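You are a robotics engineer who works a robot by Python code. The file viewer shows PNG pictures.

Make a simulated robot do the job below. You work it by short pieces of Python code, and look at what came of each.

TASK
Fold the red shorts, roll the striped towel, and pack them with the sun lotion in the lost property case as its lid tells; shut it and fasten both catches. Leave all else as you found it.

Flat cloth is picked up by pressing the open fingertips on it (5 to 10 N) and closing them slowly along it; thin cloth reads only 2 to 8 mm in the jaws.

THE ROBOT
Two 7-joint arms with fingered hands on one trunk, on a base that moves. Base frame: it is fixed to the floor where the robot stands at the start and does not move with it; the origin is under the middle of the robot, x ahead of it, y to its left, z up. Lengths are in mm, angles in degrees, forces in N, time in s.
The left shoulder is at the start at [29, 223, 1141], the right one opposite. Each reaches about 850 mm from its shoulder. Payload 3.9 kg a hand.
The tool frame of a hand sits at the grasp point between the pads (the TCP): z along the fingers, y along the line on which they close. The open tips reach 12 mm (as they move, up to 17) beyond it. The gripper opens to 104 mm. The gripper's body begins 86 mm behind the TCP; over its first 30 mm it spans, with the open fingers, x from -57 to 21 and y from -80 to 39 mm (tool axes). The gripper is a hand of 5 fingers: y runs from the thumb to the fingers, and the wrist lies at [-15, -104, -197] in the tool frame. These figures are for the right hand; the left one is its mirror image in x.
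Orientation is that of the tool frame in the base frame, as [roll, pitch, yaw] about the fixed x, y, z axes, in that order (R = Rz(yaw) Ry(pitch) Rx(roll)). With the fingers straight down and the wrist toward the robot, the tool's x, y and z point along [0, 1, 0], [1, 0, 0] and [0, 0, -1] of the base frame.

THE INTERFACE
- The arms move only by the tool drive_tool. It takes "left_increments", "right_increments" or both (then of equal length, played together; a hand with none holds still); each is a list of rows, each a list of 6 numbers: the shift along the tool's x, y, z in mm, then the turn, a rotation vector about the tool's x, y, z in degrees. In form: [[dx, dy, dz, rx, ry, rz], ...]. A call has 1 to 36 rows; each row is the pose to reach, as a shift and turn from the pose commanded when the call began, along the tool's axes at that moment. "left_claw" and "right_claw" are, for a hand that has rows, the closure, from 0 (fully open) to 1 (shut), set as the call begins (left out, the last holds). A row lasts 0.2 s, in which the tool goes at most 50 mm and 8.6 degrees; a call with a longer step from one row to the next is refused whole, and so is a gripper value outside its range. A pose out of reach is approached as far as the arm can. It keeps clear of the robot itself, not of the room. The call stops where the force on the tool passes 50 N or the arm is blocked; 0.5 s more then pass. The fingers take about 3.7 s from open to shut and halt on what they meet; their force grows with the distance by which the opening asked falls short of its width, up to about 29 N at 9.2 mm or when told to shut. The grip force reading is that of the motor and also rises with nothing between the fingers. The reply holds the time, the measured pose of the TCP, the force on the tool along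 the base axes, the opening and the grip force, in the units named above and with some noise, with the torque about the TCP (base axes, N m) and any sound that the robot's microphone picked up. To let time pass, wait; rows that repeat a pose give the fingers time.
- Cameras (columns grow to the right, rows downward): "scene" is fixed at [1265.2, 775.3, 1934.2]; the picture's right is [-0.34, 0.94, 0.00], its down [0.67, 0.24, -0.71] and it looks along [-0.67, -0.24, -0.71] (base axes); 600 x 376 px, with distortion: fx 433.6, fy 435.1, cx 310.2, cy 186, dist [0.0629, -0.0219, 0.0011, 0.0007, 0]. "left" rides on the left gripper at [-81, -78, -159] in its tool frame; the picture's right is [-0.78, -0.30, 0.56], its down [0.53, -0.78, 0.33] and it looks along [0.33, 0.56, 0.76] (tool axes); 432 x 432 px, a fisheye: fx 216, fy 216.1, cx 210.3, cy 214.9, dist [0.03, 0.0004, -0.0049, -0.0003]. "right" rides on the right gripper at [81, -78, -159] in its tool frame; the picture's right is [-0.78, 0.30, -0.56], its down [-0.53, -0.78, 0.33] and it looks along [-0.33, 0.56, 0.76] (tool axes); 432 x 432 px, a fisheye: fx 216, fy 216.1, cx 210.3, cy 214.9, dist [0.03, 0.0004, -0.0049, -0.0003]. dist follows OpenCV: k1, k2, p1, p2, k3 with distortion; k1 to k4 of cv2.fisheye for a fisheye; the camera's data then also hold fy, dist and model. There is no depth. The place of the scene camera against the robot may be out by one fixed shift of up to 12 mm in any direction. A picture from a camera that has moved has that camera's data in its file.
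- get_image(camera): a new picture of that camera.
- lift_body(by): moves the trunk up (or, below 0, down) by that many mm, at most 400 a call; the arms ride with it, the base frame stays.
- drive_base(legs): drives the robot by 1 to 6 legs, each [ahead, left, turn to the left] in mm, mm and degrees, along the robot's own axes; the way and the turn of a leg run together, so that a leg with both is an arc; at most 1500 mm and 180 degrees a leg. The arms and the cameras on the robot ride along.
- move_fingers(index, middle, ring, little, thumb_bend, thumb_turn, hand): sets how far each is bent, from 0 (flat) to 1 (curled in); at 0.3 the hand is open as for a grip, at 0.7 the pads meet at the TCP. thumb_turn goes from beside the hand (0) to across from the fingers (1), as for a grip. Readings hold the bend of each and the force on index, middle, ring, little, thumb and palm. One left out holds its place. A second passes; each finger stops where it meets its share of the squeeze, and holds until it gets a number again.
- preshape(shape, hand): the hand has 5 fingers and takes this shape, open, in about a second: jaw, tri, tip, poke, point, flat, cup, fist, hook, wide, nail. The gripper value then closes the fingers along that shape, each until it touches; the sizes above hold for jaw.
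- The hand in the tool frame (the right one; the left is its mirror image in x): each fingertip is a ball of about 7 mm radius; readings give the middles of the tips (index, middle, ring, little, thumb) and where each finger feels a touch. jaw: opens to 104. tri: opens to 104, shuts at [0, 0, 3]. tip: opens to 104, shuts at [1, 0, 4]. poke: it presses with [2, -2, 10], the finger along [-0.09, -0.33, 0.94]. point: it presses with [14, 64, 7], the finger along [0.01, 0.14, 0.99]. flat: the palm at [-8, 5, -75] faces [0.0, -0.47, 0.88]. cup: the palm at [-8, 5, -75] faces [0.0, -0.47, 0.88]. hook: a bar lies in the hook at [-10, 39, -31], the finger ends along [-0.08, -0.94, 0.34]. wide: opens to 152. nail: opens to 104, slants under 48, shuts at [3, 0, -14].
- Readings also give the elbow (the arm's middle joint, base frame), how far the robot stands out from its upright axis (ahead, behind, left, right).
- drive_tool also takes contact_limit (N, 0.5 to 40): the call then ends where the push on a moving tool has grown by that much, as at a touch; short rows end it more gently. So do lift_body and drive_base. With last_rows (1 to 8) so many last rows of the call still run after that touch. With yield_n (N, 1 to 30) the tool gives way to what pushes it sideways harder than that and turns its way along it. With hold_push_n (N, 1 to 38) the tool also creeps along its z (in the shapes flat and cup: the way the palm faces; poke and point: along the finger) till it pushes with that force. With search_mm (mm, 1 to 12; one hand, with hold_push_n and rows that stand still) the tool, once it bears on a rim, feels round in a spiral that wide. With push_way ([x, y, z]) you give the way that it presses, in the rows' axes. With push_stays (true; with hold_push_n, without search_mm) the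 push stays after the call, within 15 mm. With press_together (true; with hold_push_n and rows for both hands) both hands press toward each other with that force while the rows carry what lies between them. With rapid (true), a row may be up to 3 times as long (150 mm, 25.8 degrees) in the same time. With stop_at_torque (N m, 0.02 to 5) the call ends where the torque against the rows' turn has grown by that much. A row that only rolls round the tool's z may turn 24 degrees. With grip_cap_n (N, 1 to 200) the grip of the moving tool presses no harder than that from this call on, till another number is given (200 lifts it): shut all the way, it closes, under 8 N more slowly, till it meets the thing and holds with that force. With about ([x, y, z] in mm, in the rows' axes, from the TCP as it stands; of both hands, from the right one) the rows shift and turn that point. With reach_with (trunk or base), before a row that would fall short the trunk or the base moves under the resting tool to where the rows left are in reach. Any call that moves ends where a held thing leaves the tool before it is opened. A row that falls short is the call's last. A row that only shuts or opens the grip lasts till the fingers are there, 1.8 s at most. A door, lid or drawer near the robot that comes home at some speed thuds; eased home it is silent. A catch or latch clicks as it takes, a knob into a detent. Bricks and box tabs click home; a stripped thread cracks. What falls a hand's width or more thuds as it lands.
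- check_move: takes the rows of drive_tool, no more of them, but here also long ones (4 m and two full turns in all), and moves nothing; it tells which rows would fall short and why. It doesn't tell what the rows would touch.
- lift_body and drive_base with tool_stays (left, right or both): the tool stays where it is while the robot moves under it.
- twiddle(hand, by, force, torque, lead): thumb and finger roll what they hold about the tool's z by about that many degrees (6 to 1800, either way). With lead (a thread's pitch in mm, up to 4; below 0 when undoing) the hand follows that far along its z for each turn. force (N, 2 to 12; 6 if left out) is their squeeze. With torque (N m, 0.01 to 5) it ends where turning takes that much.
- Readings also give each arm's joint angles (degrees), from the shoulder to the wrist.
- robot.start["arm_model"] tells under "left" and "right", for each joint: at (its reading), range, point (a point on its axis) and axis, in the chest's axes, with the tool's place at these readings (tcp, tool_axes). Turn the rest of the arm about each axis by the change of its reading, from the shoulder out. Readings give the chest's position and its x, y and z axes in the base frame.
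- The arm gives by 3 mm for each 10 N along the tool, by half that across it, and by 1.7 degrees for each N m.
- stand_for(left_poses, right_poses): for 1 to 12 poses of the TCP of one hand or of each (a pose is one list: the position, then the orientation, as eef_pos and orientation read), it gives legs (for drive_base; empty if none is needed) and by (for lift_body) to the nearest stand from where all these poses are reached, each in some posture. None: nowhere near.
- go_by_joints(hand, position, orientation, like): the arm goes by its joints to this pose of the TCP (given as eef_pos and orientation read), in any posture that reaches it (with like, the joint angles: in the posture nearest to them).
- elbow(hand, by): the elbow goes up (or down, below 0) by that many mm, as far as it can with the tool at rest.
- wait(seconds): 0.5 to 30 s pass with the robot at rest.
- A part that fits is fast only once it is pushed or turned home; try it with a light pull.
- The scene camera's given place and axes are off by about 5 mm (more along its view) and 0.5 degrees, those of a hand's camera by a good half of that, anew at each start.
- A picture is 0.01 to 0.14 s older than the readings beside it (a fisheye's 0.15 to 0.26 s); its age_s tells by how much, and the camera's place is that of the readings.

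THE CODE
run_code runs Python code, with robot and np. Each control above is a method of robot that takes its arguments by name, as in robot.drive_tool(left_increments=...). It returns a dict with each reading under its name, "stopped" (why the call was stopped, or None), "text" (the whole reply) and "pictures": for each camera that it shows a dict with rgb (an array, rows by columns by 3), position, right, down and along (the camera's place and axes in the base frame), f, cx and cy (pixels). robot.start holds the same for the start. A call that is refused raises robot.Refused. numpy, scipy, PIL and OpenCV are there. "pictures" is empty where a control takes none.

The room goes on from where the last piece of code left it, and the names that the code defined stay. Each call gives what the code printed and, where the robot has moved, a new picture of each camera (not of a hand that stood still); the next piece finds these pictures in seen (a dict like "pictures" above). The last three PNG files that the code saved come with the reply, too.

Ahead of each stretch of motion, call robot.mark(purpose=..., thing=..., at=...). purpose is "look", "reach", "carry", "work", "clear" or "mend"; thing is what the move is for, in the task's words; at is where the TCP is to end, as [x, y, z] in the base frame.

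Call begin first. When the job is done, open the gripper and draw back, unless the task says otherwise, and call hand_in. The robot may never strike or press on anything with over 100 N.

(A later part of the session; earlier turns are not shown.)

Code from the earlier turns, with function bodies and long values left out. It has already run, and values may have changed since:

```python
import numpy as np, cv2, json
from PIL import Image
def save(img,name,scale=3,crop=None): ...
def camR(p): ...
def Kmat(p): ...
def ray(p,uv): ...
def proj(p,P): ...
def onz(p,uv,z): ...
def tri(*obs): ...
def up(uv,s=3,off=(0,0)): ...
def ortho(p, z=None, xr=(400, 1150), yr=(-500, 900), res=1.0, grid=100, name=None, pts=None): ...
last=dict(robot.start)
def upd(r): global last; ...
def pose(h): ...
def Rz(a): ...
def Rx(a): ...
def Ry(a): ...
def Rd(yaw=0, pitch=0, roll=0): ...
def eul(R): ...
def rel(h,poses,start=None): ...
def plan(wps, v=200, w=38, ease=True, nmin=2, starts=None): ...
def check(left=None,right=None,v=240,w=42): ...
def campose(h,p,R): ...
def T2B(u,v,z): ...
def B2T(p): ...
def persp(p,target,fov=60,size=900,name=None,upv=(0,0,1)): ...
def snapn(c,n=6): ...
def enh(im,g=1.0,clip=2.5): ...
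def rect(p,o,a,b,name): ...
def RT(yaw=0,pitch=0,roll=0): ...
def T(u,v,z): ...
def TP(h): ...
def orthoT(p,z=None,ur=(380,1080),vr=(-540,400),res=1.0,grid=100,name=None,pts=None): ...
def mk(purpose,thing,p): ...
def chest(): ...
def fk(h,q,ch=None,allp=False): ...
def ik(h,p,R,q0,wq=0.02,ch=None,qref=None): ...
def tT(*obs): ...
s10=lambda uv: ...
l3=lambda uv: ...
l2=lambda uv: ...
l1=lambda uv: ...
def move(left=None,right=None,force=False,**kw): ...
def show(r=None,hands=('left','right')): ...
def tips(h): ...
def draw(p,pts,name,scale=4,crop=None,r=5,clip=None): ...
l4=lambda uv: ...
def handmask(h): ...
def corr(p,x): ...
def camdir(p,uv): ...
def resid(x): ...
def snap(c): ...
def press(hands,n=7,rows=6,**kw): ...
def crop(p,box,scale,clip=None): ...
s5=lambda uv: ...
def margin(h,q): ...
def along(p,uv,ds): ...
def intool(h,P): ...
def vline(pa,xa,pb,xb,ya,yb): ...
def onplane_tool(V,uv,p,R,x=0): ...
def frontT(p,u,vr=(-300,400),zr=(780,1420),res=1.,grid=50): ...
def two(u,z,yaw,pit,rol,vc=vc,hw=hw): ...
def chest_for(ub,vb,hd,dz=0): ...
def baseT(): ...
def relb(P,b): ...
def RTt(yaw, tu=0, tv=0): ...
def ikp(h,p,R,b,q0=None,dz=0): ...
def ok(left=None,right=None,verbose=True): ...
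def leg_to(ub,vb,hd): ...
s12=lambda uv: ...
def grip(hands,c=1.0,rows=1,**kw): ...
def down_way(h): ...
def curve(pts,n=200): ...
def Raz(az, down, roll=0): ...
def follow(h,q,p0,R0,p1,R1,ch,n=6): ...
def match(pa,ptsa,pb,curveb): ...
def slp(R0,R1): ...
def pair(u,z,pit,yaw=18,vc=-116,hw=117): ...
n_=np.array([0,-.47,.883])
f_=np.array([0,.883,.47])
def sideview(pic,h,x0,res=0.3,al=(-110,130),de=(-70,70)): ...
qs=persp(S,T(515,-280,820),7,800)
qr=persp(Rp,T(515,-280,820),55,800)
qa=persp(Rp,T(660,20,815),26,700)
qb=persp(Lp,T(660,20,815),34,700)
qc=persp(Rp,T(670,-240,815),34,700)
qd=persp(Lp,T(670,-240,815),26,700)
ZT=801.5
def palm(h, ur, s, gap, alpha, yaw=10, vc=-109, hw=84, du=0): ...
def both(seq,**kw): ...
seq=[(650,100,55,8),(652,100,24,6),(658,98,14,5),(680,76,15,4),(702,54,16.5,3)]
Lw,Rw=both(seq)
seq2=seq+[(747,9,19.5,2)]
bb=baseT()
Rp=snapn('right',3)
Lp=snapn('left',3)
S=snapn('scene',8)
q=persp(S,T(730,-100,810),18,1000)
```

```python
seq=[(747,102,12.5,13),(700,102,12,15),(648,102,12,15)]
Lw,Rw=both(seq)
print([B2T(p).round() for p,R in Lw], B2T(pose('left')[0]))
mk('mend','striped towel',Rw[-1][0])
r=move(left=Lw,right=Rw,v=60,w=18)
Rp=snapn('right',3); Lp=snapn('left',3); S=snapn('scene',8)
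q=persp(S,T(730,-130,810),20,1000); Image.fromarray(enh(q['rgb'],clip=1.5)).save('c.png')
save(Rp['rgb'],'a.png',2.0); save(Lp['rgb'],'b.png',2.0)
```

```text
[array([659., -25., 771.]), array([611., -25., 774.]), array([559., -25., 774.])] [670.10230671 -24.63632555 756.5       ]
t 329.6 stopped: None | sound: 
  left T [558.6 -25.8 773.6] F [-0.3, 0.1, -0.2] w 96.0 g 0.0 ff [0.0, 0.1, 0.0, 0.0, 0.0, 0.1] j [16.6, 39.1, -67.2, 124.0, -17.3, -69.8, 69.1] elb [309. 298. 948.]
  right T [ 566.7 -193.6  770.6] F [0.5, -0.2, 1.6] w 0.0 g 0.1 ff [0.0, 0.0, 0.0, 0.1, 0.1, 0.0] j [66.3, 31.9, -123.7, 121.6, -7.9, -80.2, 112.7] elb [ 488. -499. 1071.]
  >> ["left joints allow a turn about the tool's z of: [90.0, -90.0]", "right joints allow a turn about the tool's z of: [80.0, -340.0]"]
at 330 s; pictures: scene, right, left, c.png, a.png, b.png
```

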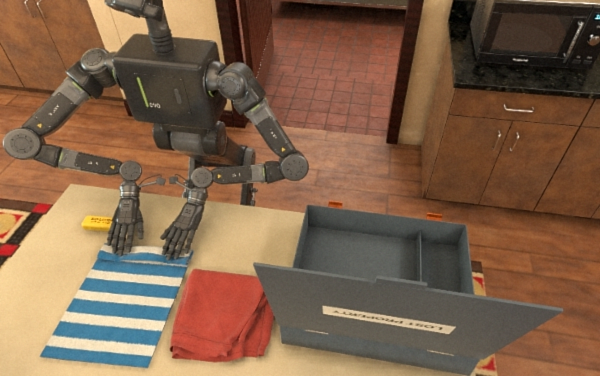

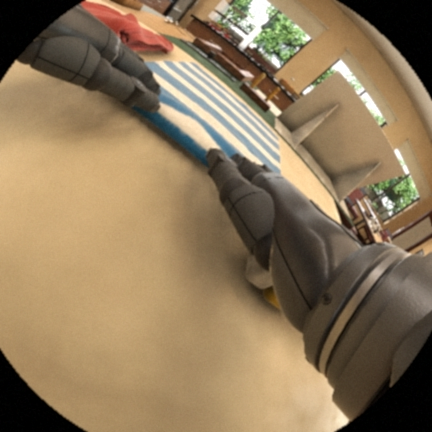

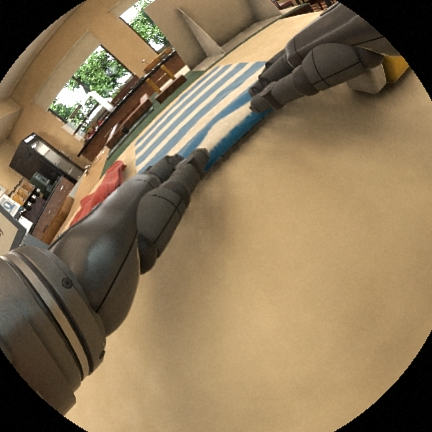

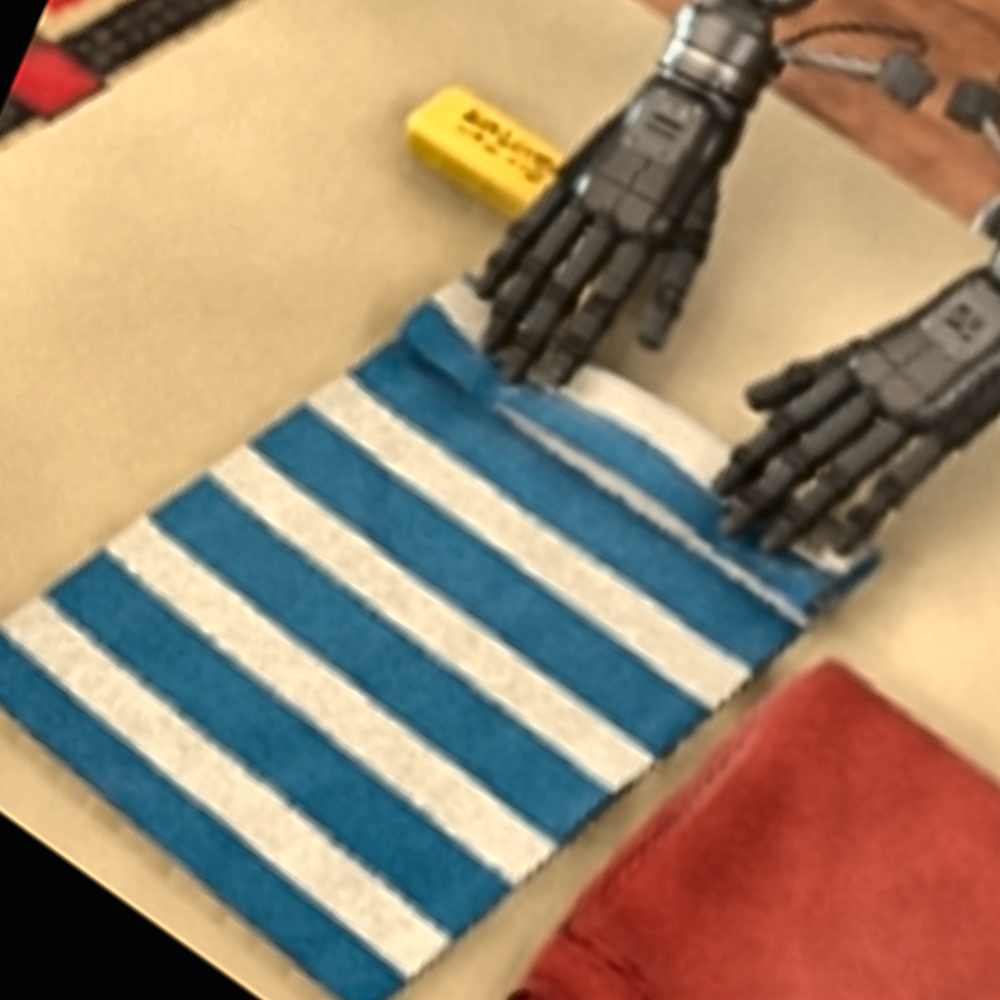

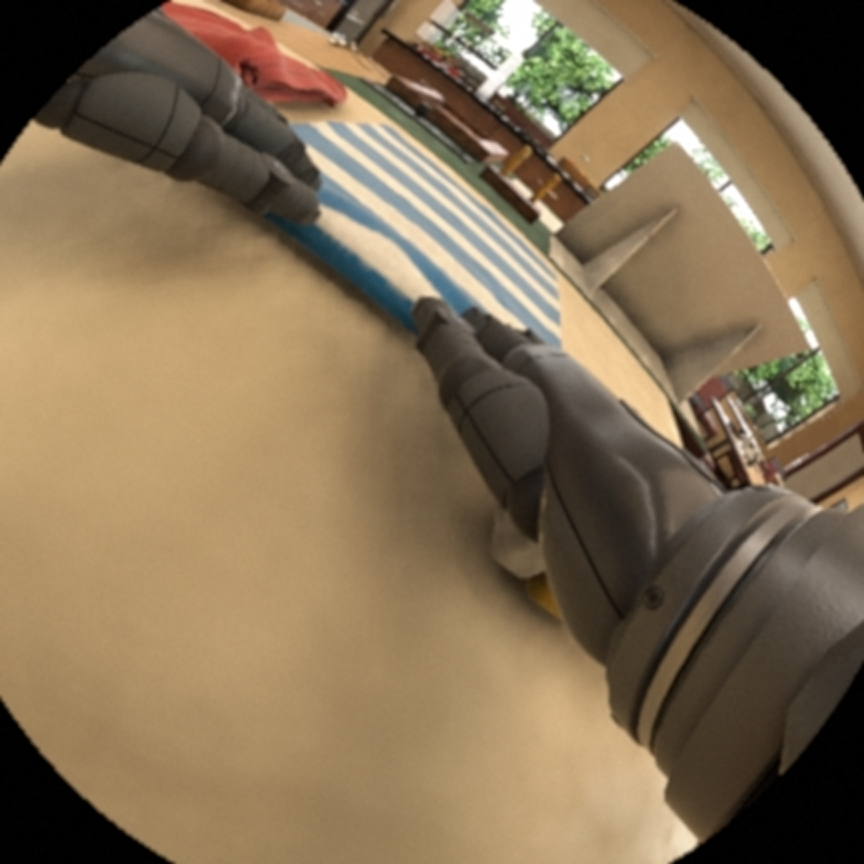

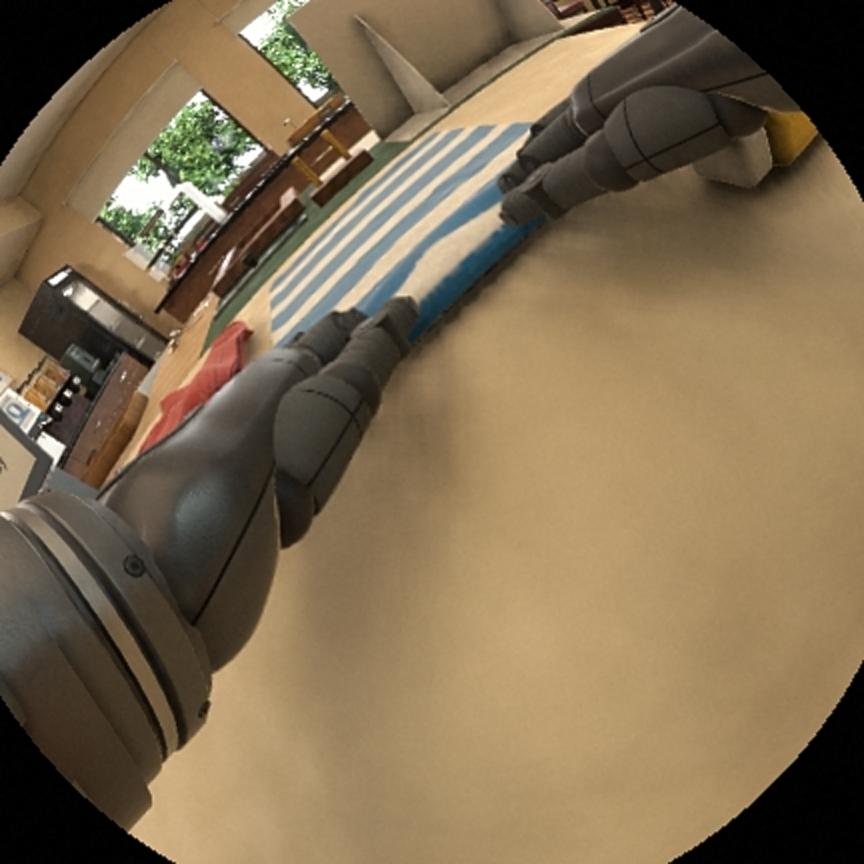

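```python
Lw=[(T(560,-24,800),RT(-11,13)),(T(600,-14,865),RT(-18,9)),(T(628,-8,878),RT(-20,8))]
Rw=[(T(568,-194,798),RT(11,13)),(T(608,-202,865),RT(18,9)),(T(636,-206,878),RT(20,8))]
mk('reach','striped towel',T(636,-206,817))
r=move(left=Lw,right=Rw,v=120,quiet=True)
for h in ('left','right'): r=upd(robot.preshape(shape='tip',hand=h))
show(r)
def look(z=815,ur=(570,790),name='a.png'):
    global Rp,Lp,S
    Rp=snapn('right',3); Lp=snapn('left',3); S=snapn('scene',8)
    o1=orthoT(Rp,z,ur,(-300,80),0.38,20); o2=orthoT(Lp,z,ur,(-300,80),0.38,20)
    Image.fromarray(np.vstack([o1,o2])).save(name)
look()
Image.fromarray(orthoT(S,808,(460,1040),(-440,140),0.6,50)).save('b.png')
```

```text
t 334.2 stopped: None | sound: 
  left T [628.8  -8.3 877.9] F [-0.3, -0.3, -0.1] w 97.5 g 0.1 ff [0.0, 0.0, 0.0, 0.1, 0.0, 0.1] j [37.6, 44.2, -59.2, 126.9, 20.7, -71.8, 50.6] elb [ 387.  322. 1010.]
  right T [ 637.  -205.9  876.6] F [0.1, -0.3, -0.2] w 99.0 g 0.1 ff [0.0, 0.1, 0.1, 0.0, 0.0, 0.1] j [89.8, 40.4, -119.2, 124.5, 20.5, -58.1, 93.1] elb [ 493. -540. 1186.]
at 340 s; pictures: scene, right, left, a.png, b.png
```

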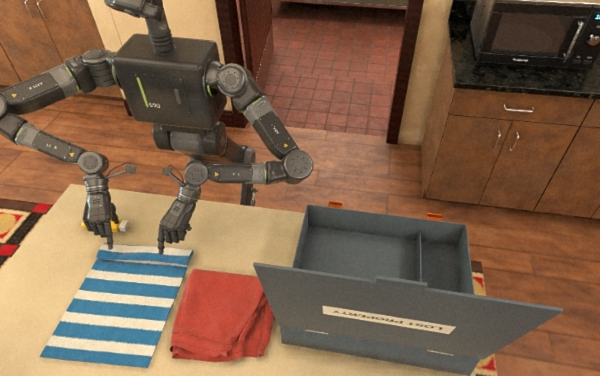

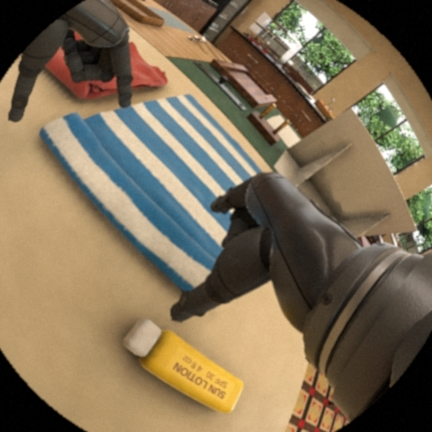

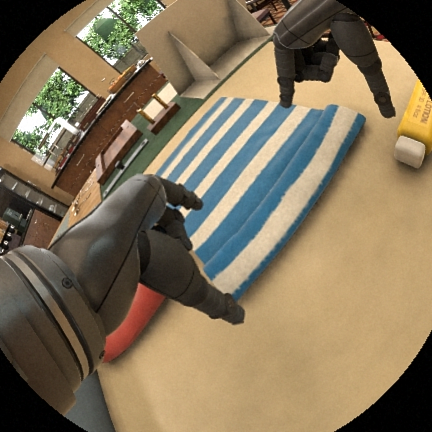

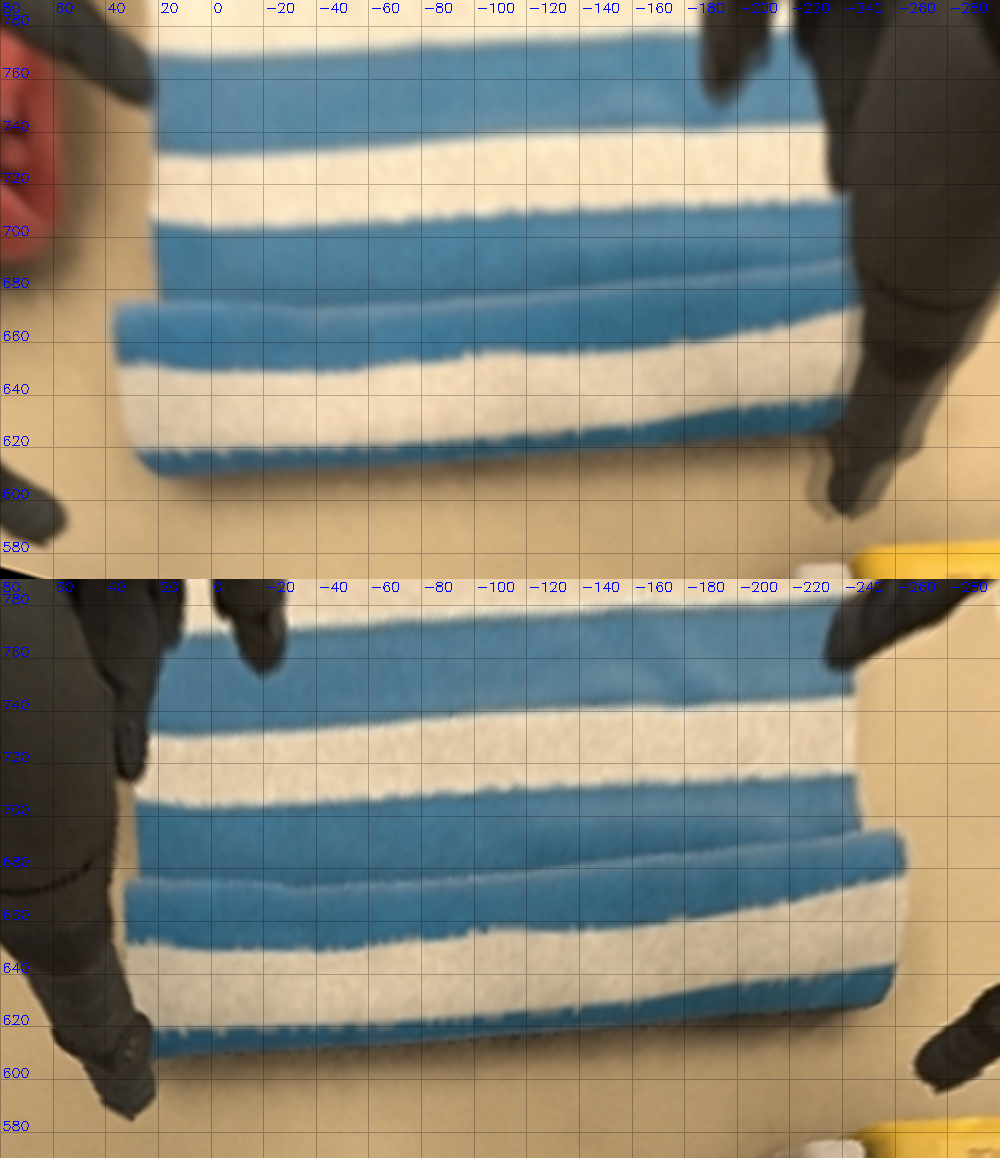

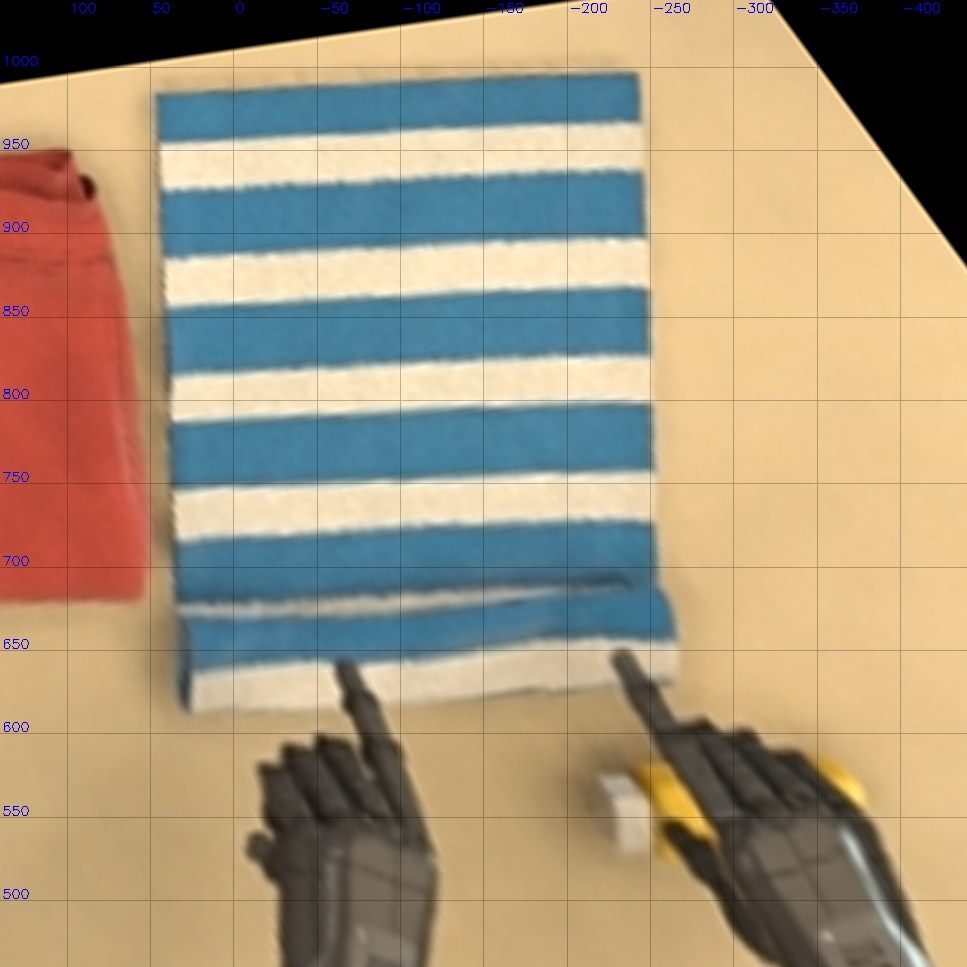

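```python
def side(uL,uR,name='b.png',z=822):
    global Rp,Lp
    Rp=snapn('right',3); Lp=snapn('left',3)
    ql=persp(Lp,T(uR,-205,z),36,700); qr=persp(Rp,T(uL,-10,z),36,700); Image.fromarray(np.hstack([qr['rgb'],ql['rgb']])).save(name)
mk('work','striped towel',T(639,-207,818))
r=move(left=[(T(624,-9,850),RT(-19,9)),(T(619,-9,818),RT(-18,10))],right=[(T(637,-207,850),RT(21,9)),(T(634,-207,818),RT(22,10))],v=28,lc=0.64,rc=0.64)
print([B2T(t).round() for t in tips('left')[[0,4]]],[B2T(t).round() for t in tips('right')[[0,4]]])
if not r['stopped'] and max(last['left_gripper_width'],last['right_gripper_width'])<45:
    r=move(left=[(T(625,-10,818),RT(-18,8))],right=[(T(640,-206,818),RT(22,8))],v=6,lc=1.0,rc=1.0,ease=False,hold=3)
    print(last['left_fingertips'],last['right_fingertips'])
side(625,640)
```

```text
t 343.7 stopped: None | sound: 
  left T [619.3  -8.4 817.8] F [0.1, -0.1, -0.1] w 37.5 g 0.0 ff [0.1, 0.1, 0.0, 0.0, 0.0, 0.0] j [28.6, 43.1, -61.6, 122.6, 6.9, -64.6, 54.8] elb [355. 317. 984.]
  right T [ 633.6 -207.   817.7] F [-0.1, -0.6, 0.6] w 37.2 g 0.1 ff [0.0, 0.0, 0.0, 0.0, 0.0, 0.1] j [80.9, 39.3, -121.6, 119.0, 6.7, -55.4, 97.3] elb [ 491. -534. 1145.]
  >> ["left joints allow a turn about the tool's z of: [250.0, -90.0]", "right joints allow a turn about the tool's z of: [110.0, -340.0]"]
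[array([643., -16., 819.]), array([594.,  -0., 810.])] [array([ 658., -197.,  818.]), array([ 609., -217.,  811.])]
t 346.1 stopped: None | sound: 
  left T [624.6 -10.  818.7] F [0.7, -0.2, 2.2] w 0.0 g 13.6 ff [0.0, 0.1, 0.1, 0.0, 0.1, 0.0] j [30.4, 42.3, -61.3, 121.3, 10.6, -65.5, 53.4] elb [364. 314. 985.]
  right T [ 639.9 -205.3  819.1] F [-0.7, 0.7, 2.0] w 0.0 g 14.1 ff [0.1, 0.0, 0.0, 0.0, 0.0, 0.0] j [82.3, 38.5, -121.3, 117.5, 10.9, -53.9, 96.0] elb [ 494. -530. 1150.]
  >> ["left joints allow a turn about the tool's z of: [240.0, -90.0]", "right joints allow a turn about the tool's z of: [110.0, -340.0]"]
[[-3.2, 7.5, 5.2], [9.0, -3.3, -51.3], [25.0, -6.9, -59.0], [36.1, -7.8, -64.9], [-0.4, -9.5, 4.4]] [[1.4, 5.7, 4.6], [-9.4, -2.4, -51.4], [-25.1, -6.9, -59.6], [-35.9, -7.4, -66.8], [-0.5, -11.0, 4.4]]
at 346 s; pictures: scene, right, left, b.png
```

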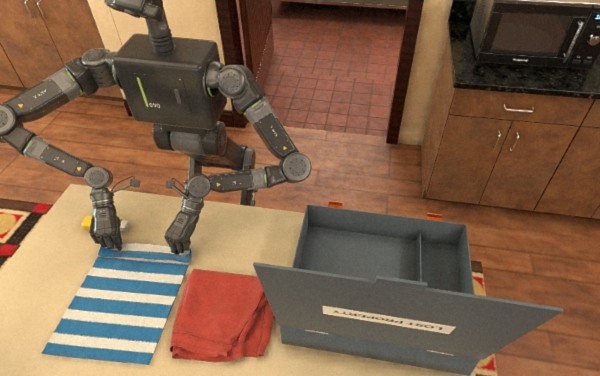

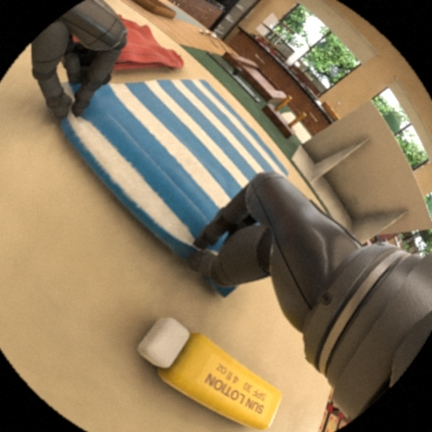

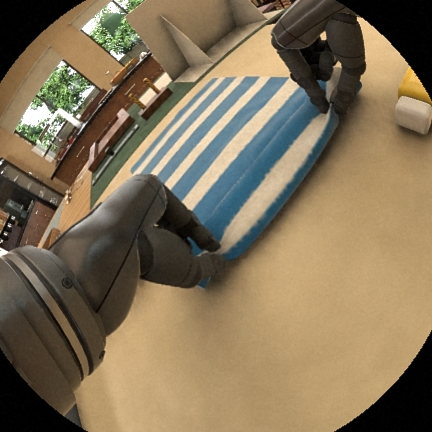

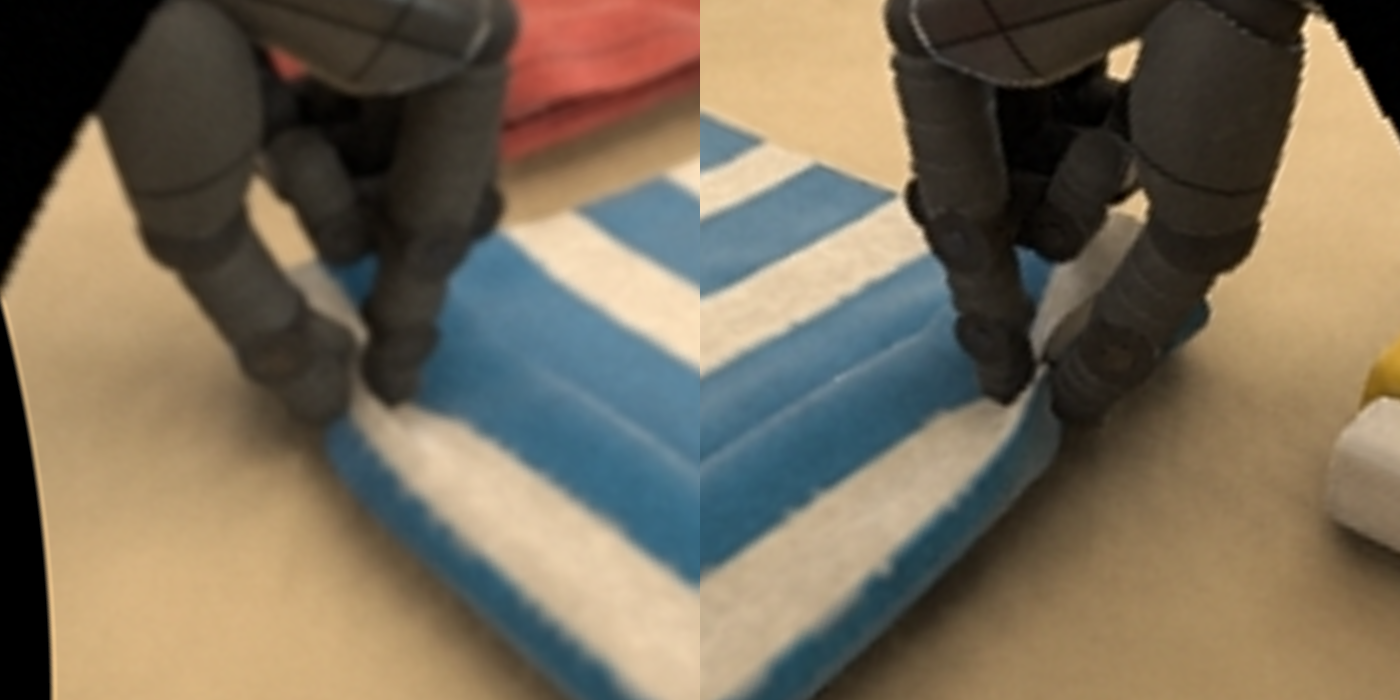

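```python
def flip(uL,uR,D,H,zl,vL=-9,vR=-206,z0=819):
    path=[(.08,z0+.55*(H-z0),2),(.38,H,-8),(.74,H-4,-18),(1,zl,-25)]
    Lw=[(T(uL+D*a,vL+.04*D*a,z),RT(-19,p)) for a,z,p in path]; Rw=[(T(uR+(D-3)*a,vR+.04*D*a,z),RT(22,p)) for a,z,p in path]
    mk('work','striped towel',Rw[-1][0]); return move(left=Lw,right=Rw,v=75,w=26)
r=flip(624.5,640,84,853,833)
look(820,(620,800))
side(700,712)
```

```text
t 349.1 stopped: None | sound: 
  left T [709.   -6.6 831.7] F [0.0, -1.5, -0.1] w 0.0 g 14.2 ff [0.0, 0.0, 0.0, 0.0, 0.1, 0.0] j [55.9, 24.2, -61.0, 82.4, 51.0, -86.1, 28.7] elb [ 487.  225. 1032.]
  right T [ 721.5 -202.7  832. ] F [-0.7, 0.9, 0.2] w 0.0 g 13.8 ff [0.0, 0.0, 0.2, 0.1, 0.1, 0.0] j [92.7, 19.0, -120.2, 77.2, 90.2, -51.6, 38.3] elb [ 548. -431. 1199.]
  >> ["left joints allow a turn about the tool's z of: [80.0, -110.0]", "right joints allow a turn about the tool's z of: [100.0, -70.0]"]
at 349 s; pictures: scene, right, left, a.png, b.png
```

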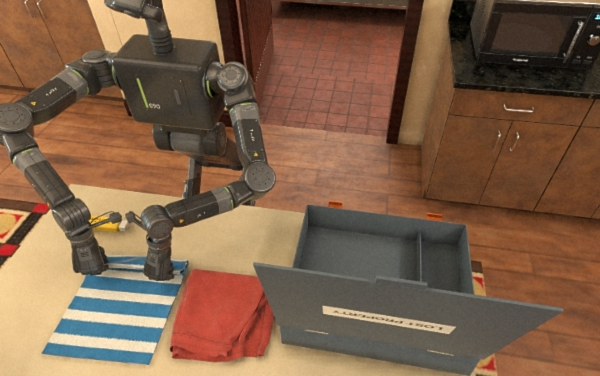

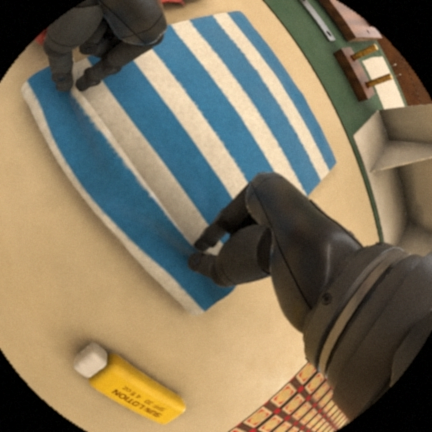

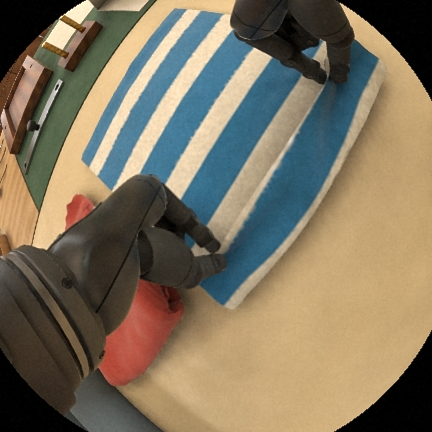

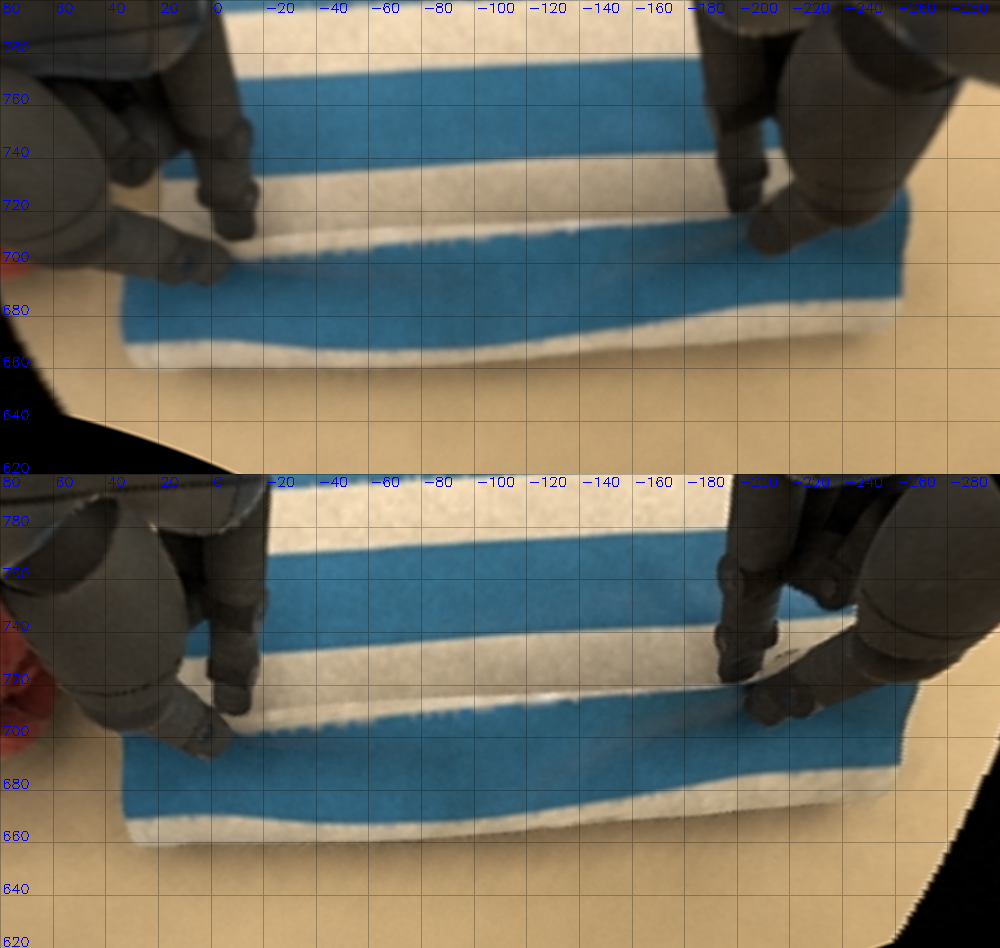

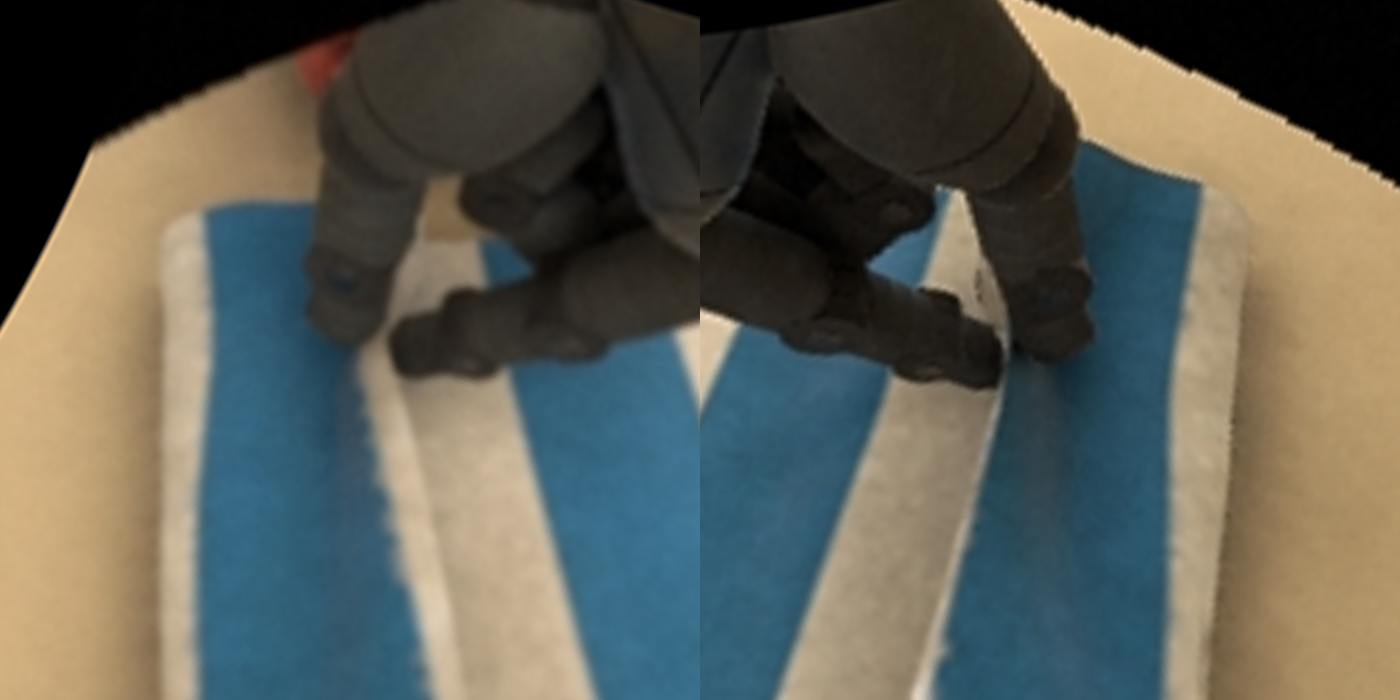

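```python
def release(nL,nR,zup=870,c=0.63):
    a=B2T(pose('left')[0]); b_=B2T(pose('right')[0])
    Lw=[(T(a[0]+6,a[1],a[2]+3),RT(-19,-24)),(T(a[0]+9,a[1],a[2]+19),RT(-19,-17)),(T((a[0]+nL)/2+4,a[1],zup+5),RT(-18,-3)),(T(nL+2,a[1],zup-6),RT(-18,8))]
    Rw=[(T(b_[0]+6,b_[1],b_[2]+3),RT(22,-24)),(T(b_[0]+9,b_[1],b_[2]+19),RT(22,-17)),(T((b_[0]+nR)/2+4,b_[1],zup+5),RT(22,-3)),(T(nR+2,b_[1],zup-6),RT(22,8))]
    mk('reach','striped towel',T(nR,b_[1],820)); return move(left=Lw,right=Rw,v=55,w=24,lc=c,rc=c)
r=release(670,684)
look(820,(620,800))
q=persp(S,T(720,-90,810),14,900); Image.fromarray(enh(q['rgb'],clip=1.5)).save('c.png')
```

```text
t 351.6 stopped: None | sound: 
  left T [671.8  -5.9 864.4] F [-0.3, 0.3, 0.2] w 39.3 g 0.1 ff [0.0, 0.0, 0.0, 0.0, 0.0, 0.1] j [39.3, 40.8, -58.4, 117.9, 21.4, -68.5, 48.1] elb [ 399.  307. 1005.]
  right T [ 685.8 -203.2  864.6] F [-0.1, -0.5, 0.3] w 40.8 g 0.1 ff [0.1, 0.0, 0.0, 0.0, 0.1, 0.1] j [90.7, 37.3, -119.9, 113.5, 24.3, -48.6, 88.7] elb [ 504. -524. 1190.]
  >> ["left joints allow a turn about the tool's z of: [220.0, -80.0]", "right joints allow a turn about the tool's z of: [120.0, -50.0]"]
at 352 s; pictures: scene, right, left, a.png, c.png
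```

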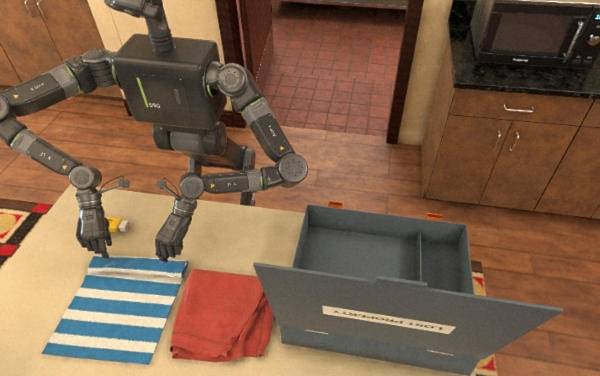

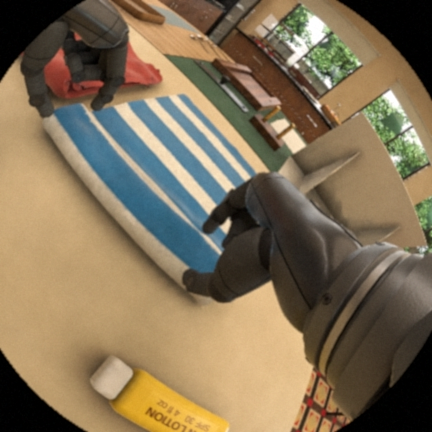

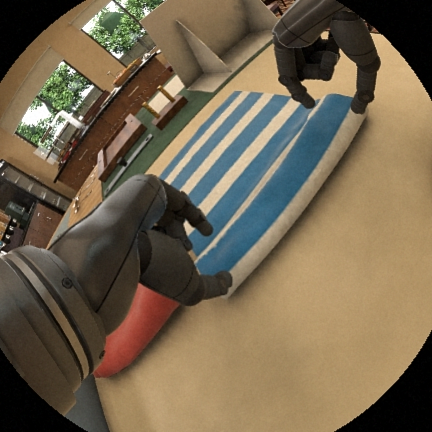

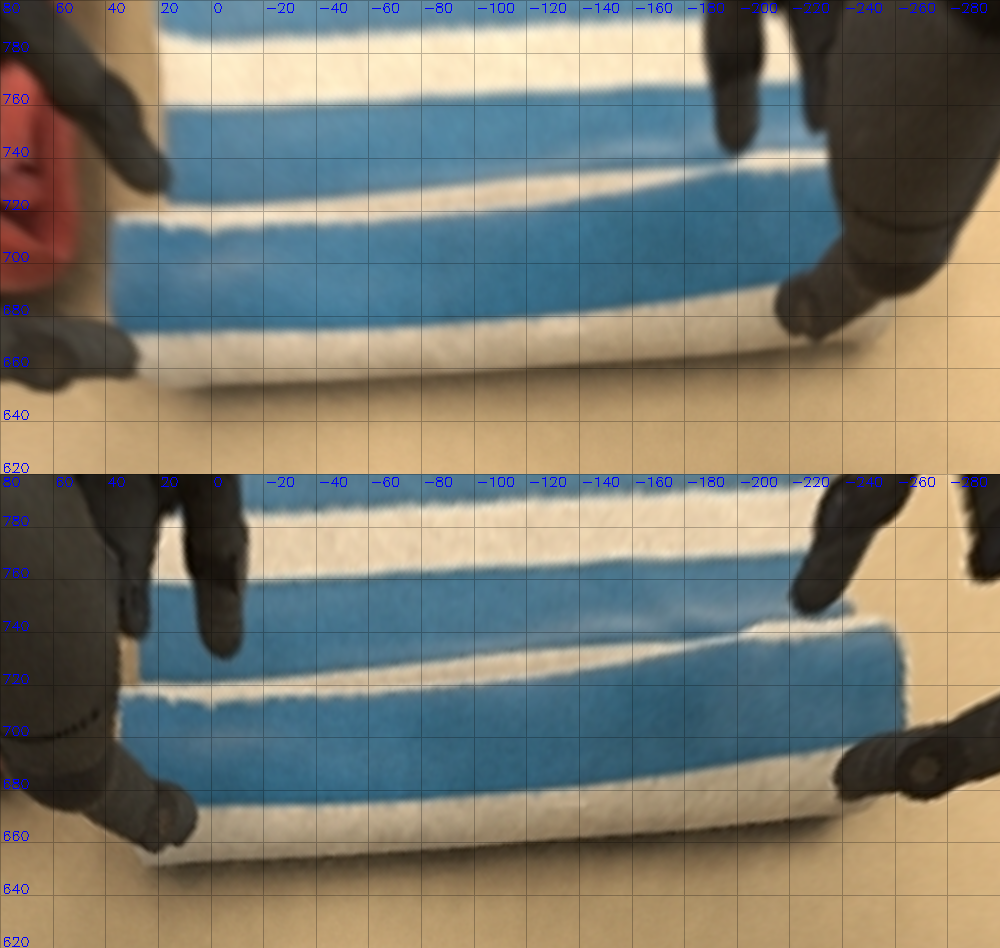

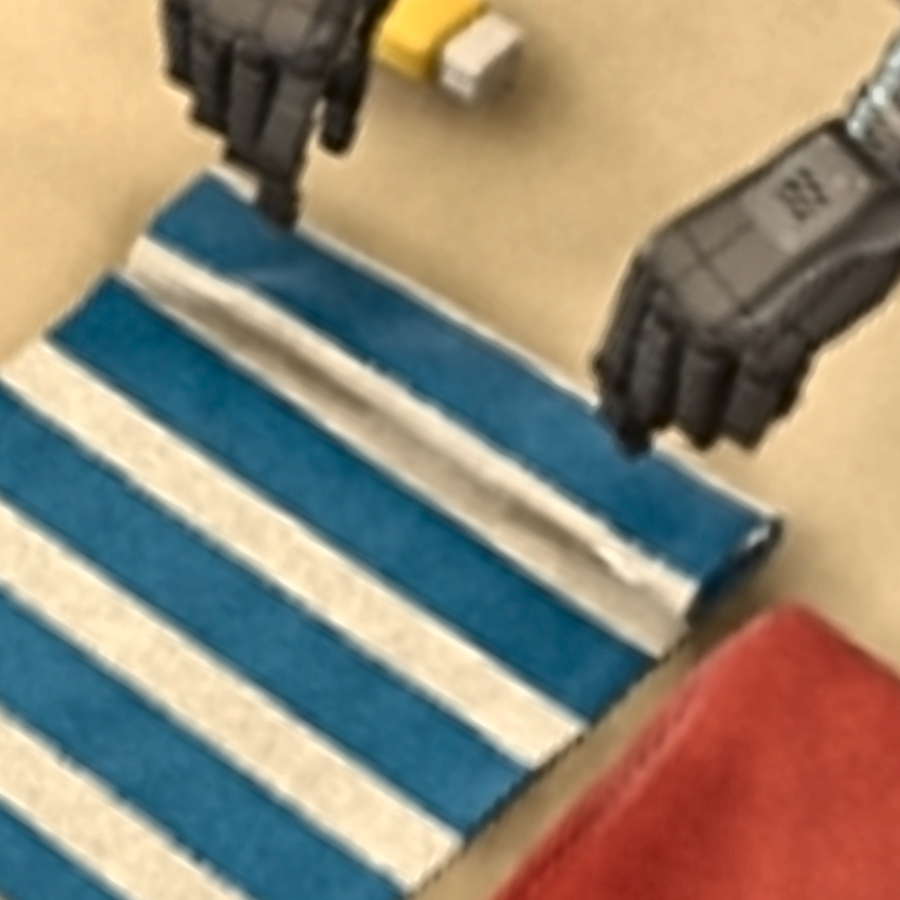

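```python
def pinch(uL,uR,z,pit,vL,vR,z2,sh=7):
    mk('work','striped towel',T(uR+sh,vR,z2))
    r=move(left=[(T(uL+2,vL,z+24),RT(-18,pit-2)),(T(uL,vL,z),RT(-18,pit))],right=[(T(uR+2,vR,z+24),RT(22,pit-2)),(T(uR,vR,z),RT(22,pit))],v=50)
    if r['stopped']: return r
    r=move(left=[(T(uL+sh,vL-1,z2),RT(-18,pit-3))],right=[(T(uR+sh,vR+1,z2),RT(22,pit-3))],v=6,lc=1.0,rc=1.0,ease=False,hold=3)
    print(last['left_fingertips'][0],last['left_fingertips'][4],last['right_fingertips'][0],last['right_fingertips'][4]); return r
r=pinch(663,679,819.5,14,-6,-204,821)
side(670,686)
```

```text
t 354.2 stopped: None | sound: 
  left T [662.8  -6.4 819.7] F [0.2, -0.7, 0.6] w 38.4 g 0.0 ff [0.0, 0.0, 0.0, 0.0, 0.0, 0.1] j [31.0, 41.9, -60.3, 116.3, 7.1, -58.0, 53.7] elb [367. 312. 985.]
  right T [ 679.1 -204.   819.5] F [-0.6, -0.1, 2.1] w 37.2 g 0.0 ff [0.0, 0.0, 0.0, 0.1, 1.5, 0.0] j [79.3, 38.6, -118.4, 112.0, 3.6, -50.4, 97.1] elb [ 491. -530. 1137.]
  >> ["left joints allow a turn about the tool's z of: [50.0, -100.0]", "right joints allow a turn about the tool's z of: [120.0, -330.0]"]
t 356.7 stopped: None | sound: 
  left T [670.9  -7.3 821.6] F [0.5, -0.7, 2.0] w 0.0 g 14.1 ff [0.0, 0.0, 0.0, 0.0, 0.0, 0.1] j [33.9, 40.8, -60.5, 114.4, 12.3, -59.9, 51.2] elb [380. 307. 989.]
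  right T [ 686.2 -203.   821.3] F [0.3, 0.8, 2.8] w 0.0 g 13.5 ff [0.1, 0.0, 0.1, 0.0, 0.1, 0.1] j [81.9, 37.2, -118.8, 110.1, 10.9, -48.5, 94.4] elb [ 499. -524. 1148.]
  >> ["left joints allow a turn about the tool's z of: [230.0, -100.0]", "right joints allow a turn about the tool's z of: [130.0, -340.0]"]
[-1.7, 5.3, 4.6] [0.6, -11.8, 3.3] [1.8, 6.3, 5.3] [1.7, -11.4, 2.7]
at 357 s; pictures: scene, right, left, b.png
```

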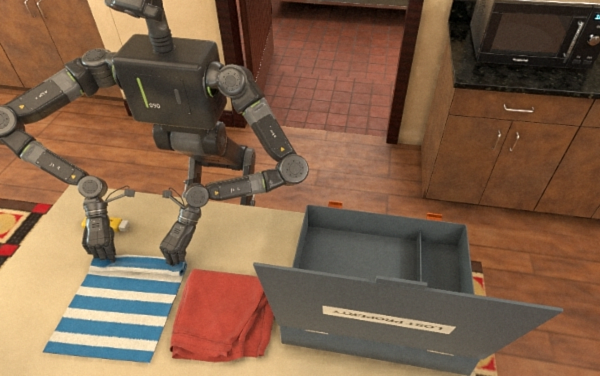

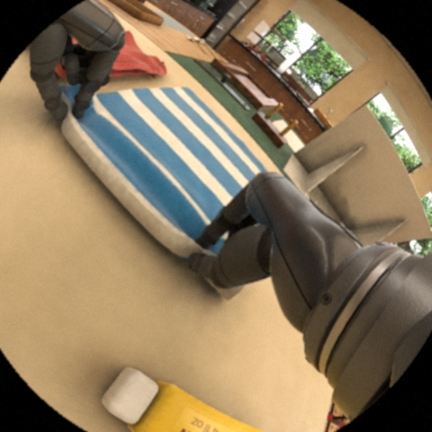

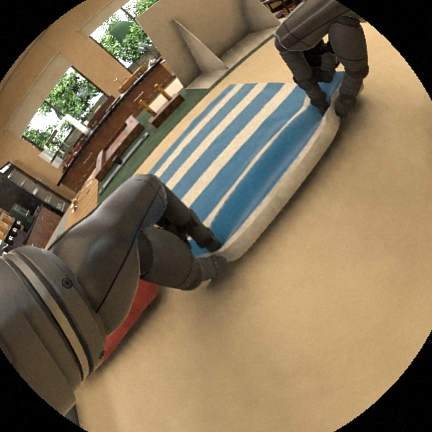

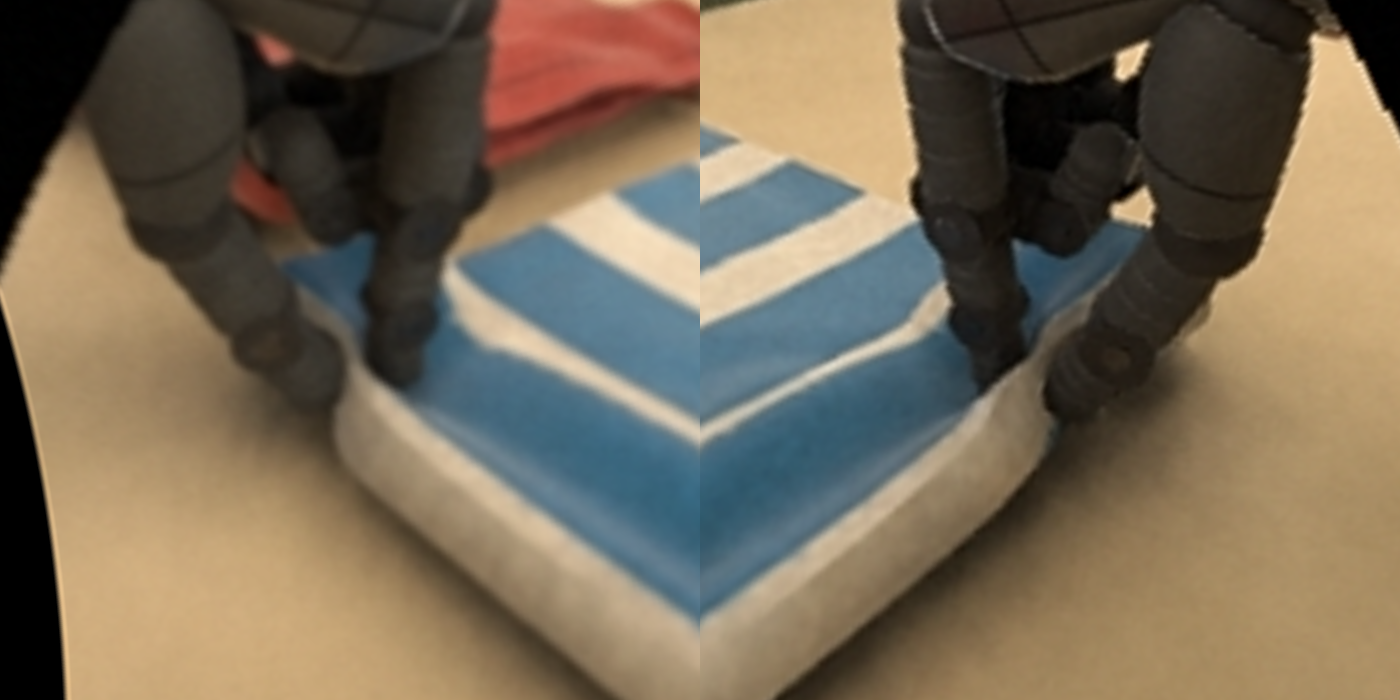

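```python
r=flip(671,686,90,858,837,vL=-7,vR=-203,z0=821)
side(750,762,z=826)
if not r['stopped']:
    r=release(716,730,876,0.60)
    look(822,(660,840))
    q=persp(S,T(780,-90,810),15,900); Image.fromarray(enh(q['rgb'],clip=1.5)).save('c.png')
```

```text
t 359.5 stopped: None | sound: 
  left T [760.9  -3.9 836.5] F [0.3, -2.3, -0.1] w 0.0 g 13.5 ff [0.0, 0.0, 0.0, 0.1, 0.0, 0.0] j [61.0, 19.1, -61.2, 67.7, 52.7, -82.3, 21.3] elb [ 509.  197. 1051.]
  right T [ 772.9 -198.3  836.5] F [-1.0, 2.1, 0.2] w 0.0 g 14.1 ff [0.0, 0.0, 0.1, 0.0, 0.1, 0.1] j [89.8, 12.8, -117.7, 59.6, 98.4, -54.5, 24.7] elb [ 555. -395. 1184.]
  >> ["left joints allow a turn about the tool's z of: [60.0, -90.0]", "right joints allow a turn about the tool's z of: [70.0, -50.0]"]
t 362.2 stopped: None | sound: 
  left T [717.8  -3.7 870.8] F [-0.1, -0.4, -0.3] w 42.6 g 0.0 ff [0.0, 0.0, 0.0, 0.0, 0.1, 0.0] j [45.4, 38.6, -59.3, 109.2, 26.7, -65.3, 44.5] elb [ 425.  297. 1017.]
  right T [ 732.2 -197.9  870. ] F [0.1, -0.3, 0.0] w 42.0 g 0.1 ff [0.0, 0.1, 0.0, 0.0, 0.1, 0.1] j [90.5, 34.6, -117.3, 104.6, 29.3, -43.8, 83.3] elb [ 512. -512. 1189.]
  >> ["left joints allow a turn about the tool's z of: [200.0, -90.0]", "right joints allow a turn about the tool's z of: [140.0, -40.0]"]
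at 362 s; pictures: scene, right, left, b.png, a.png, c.png
```

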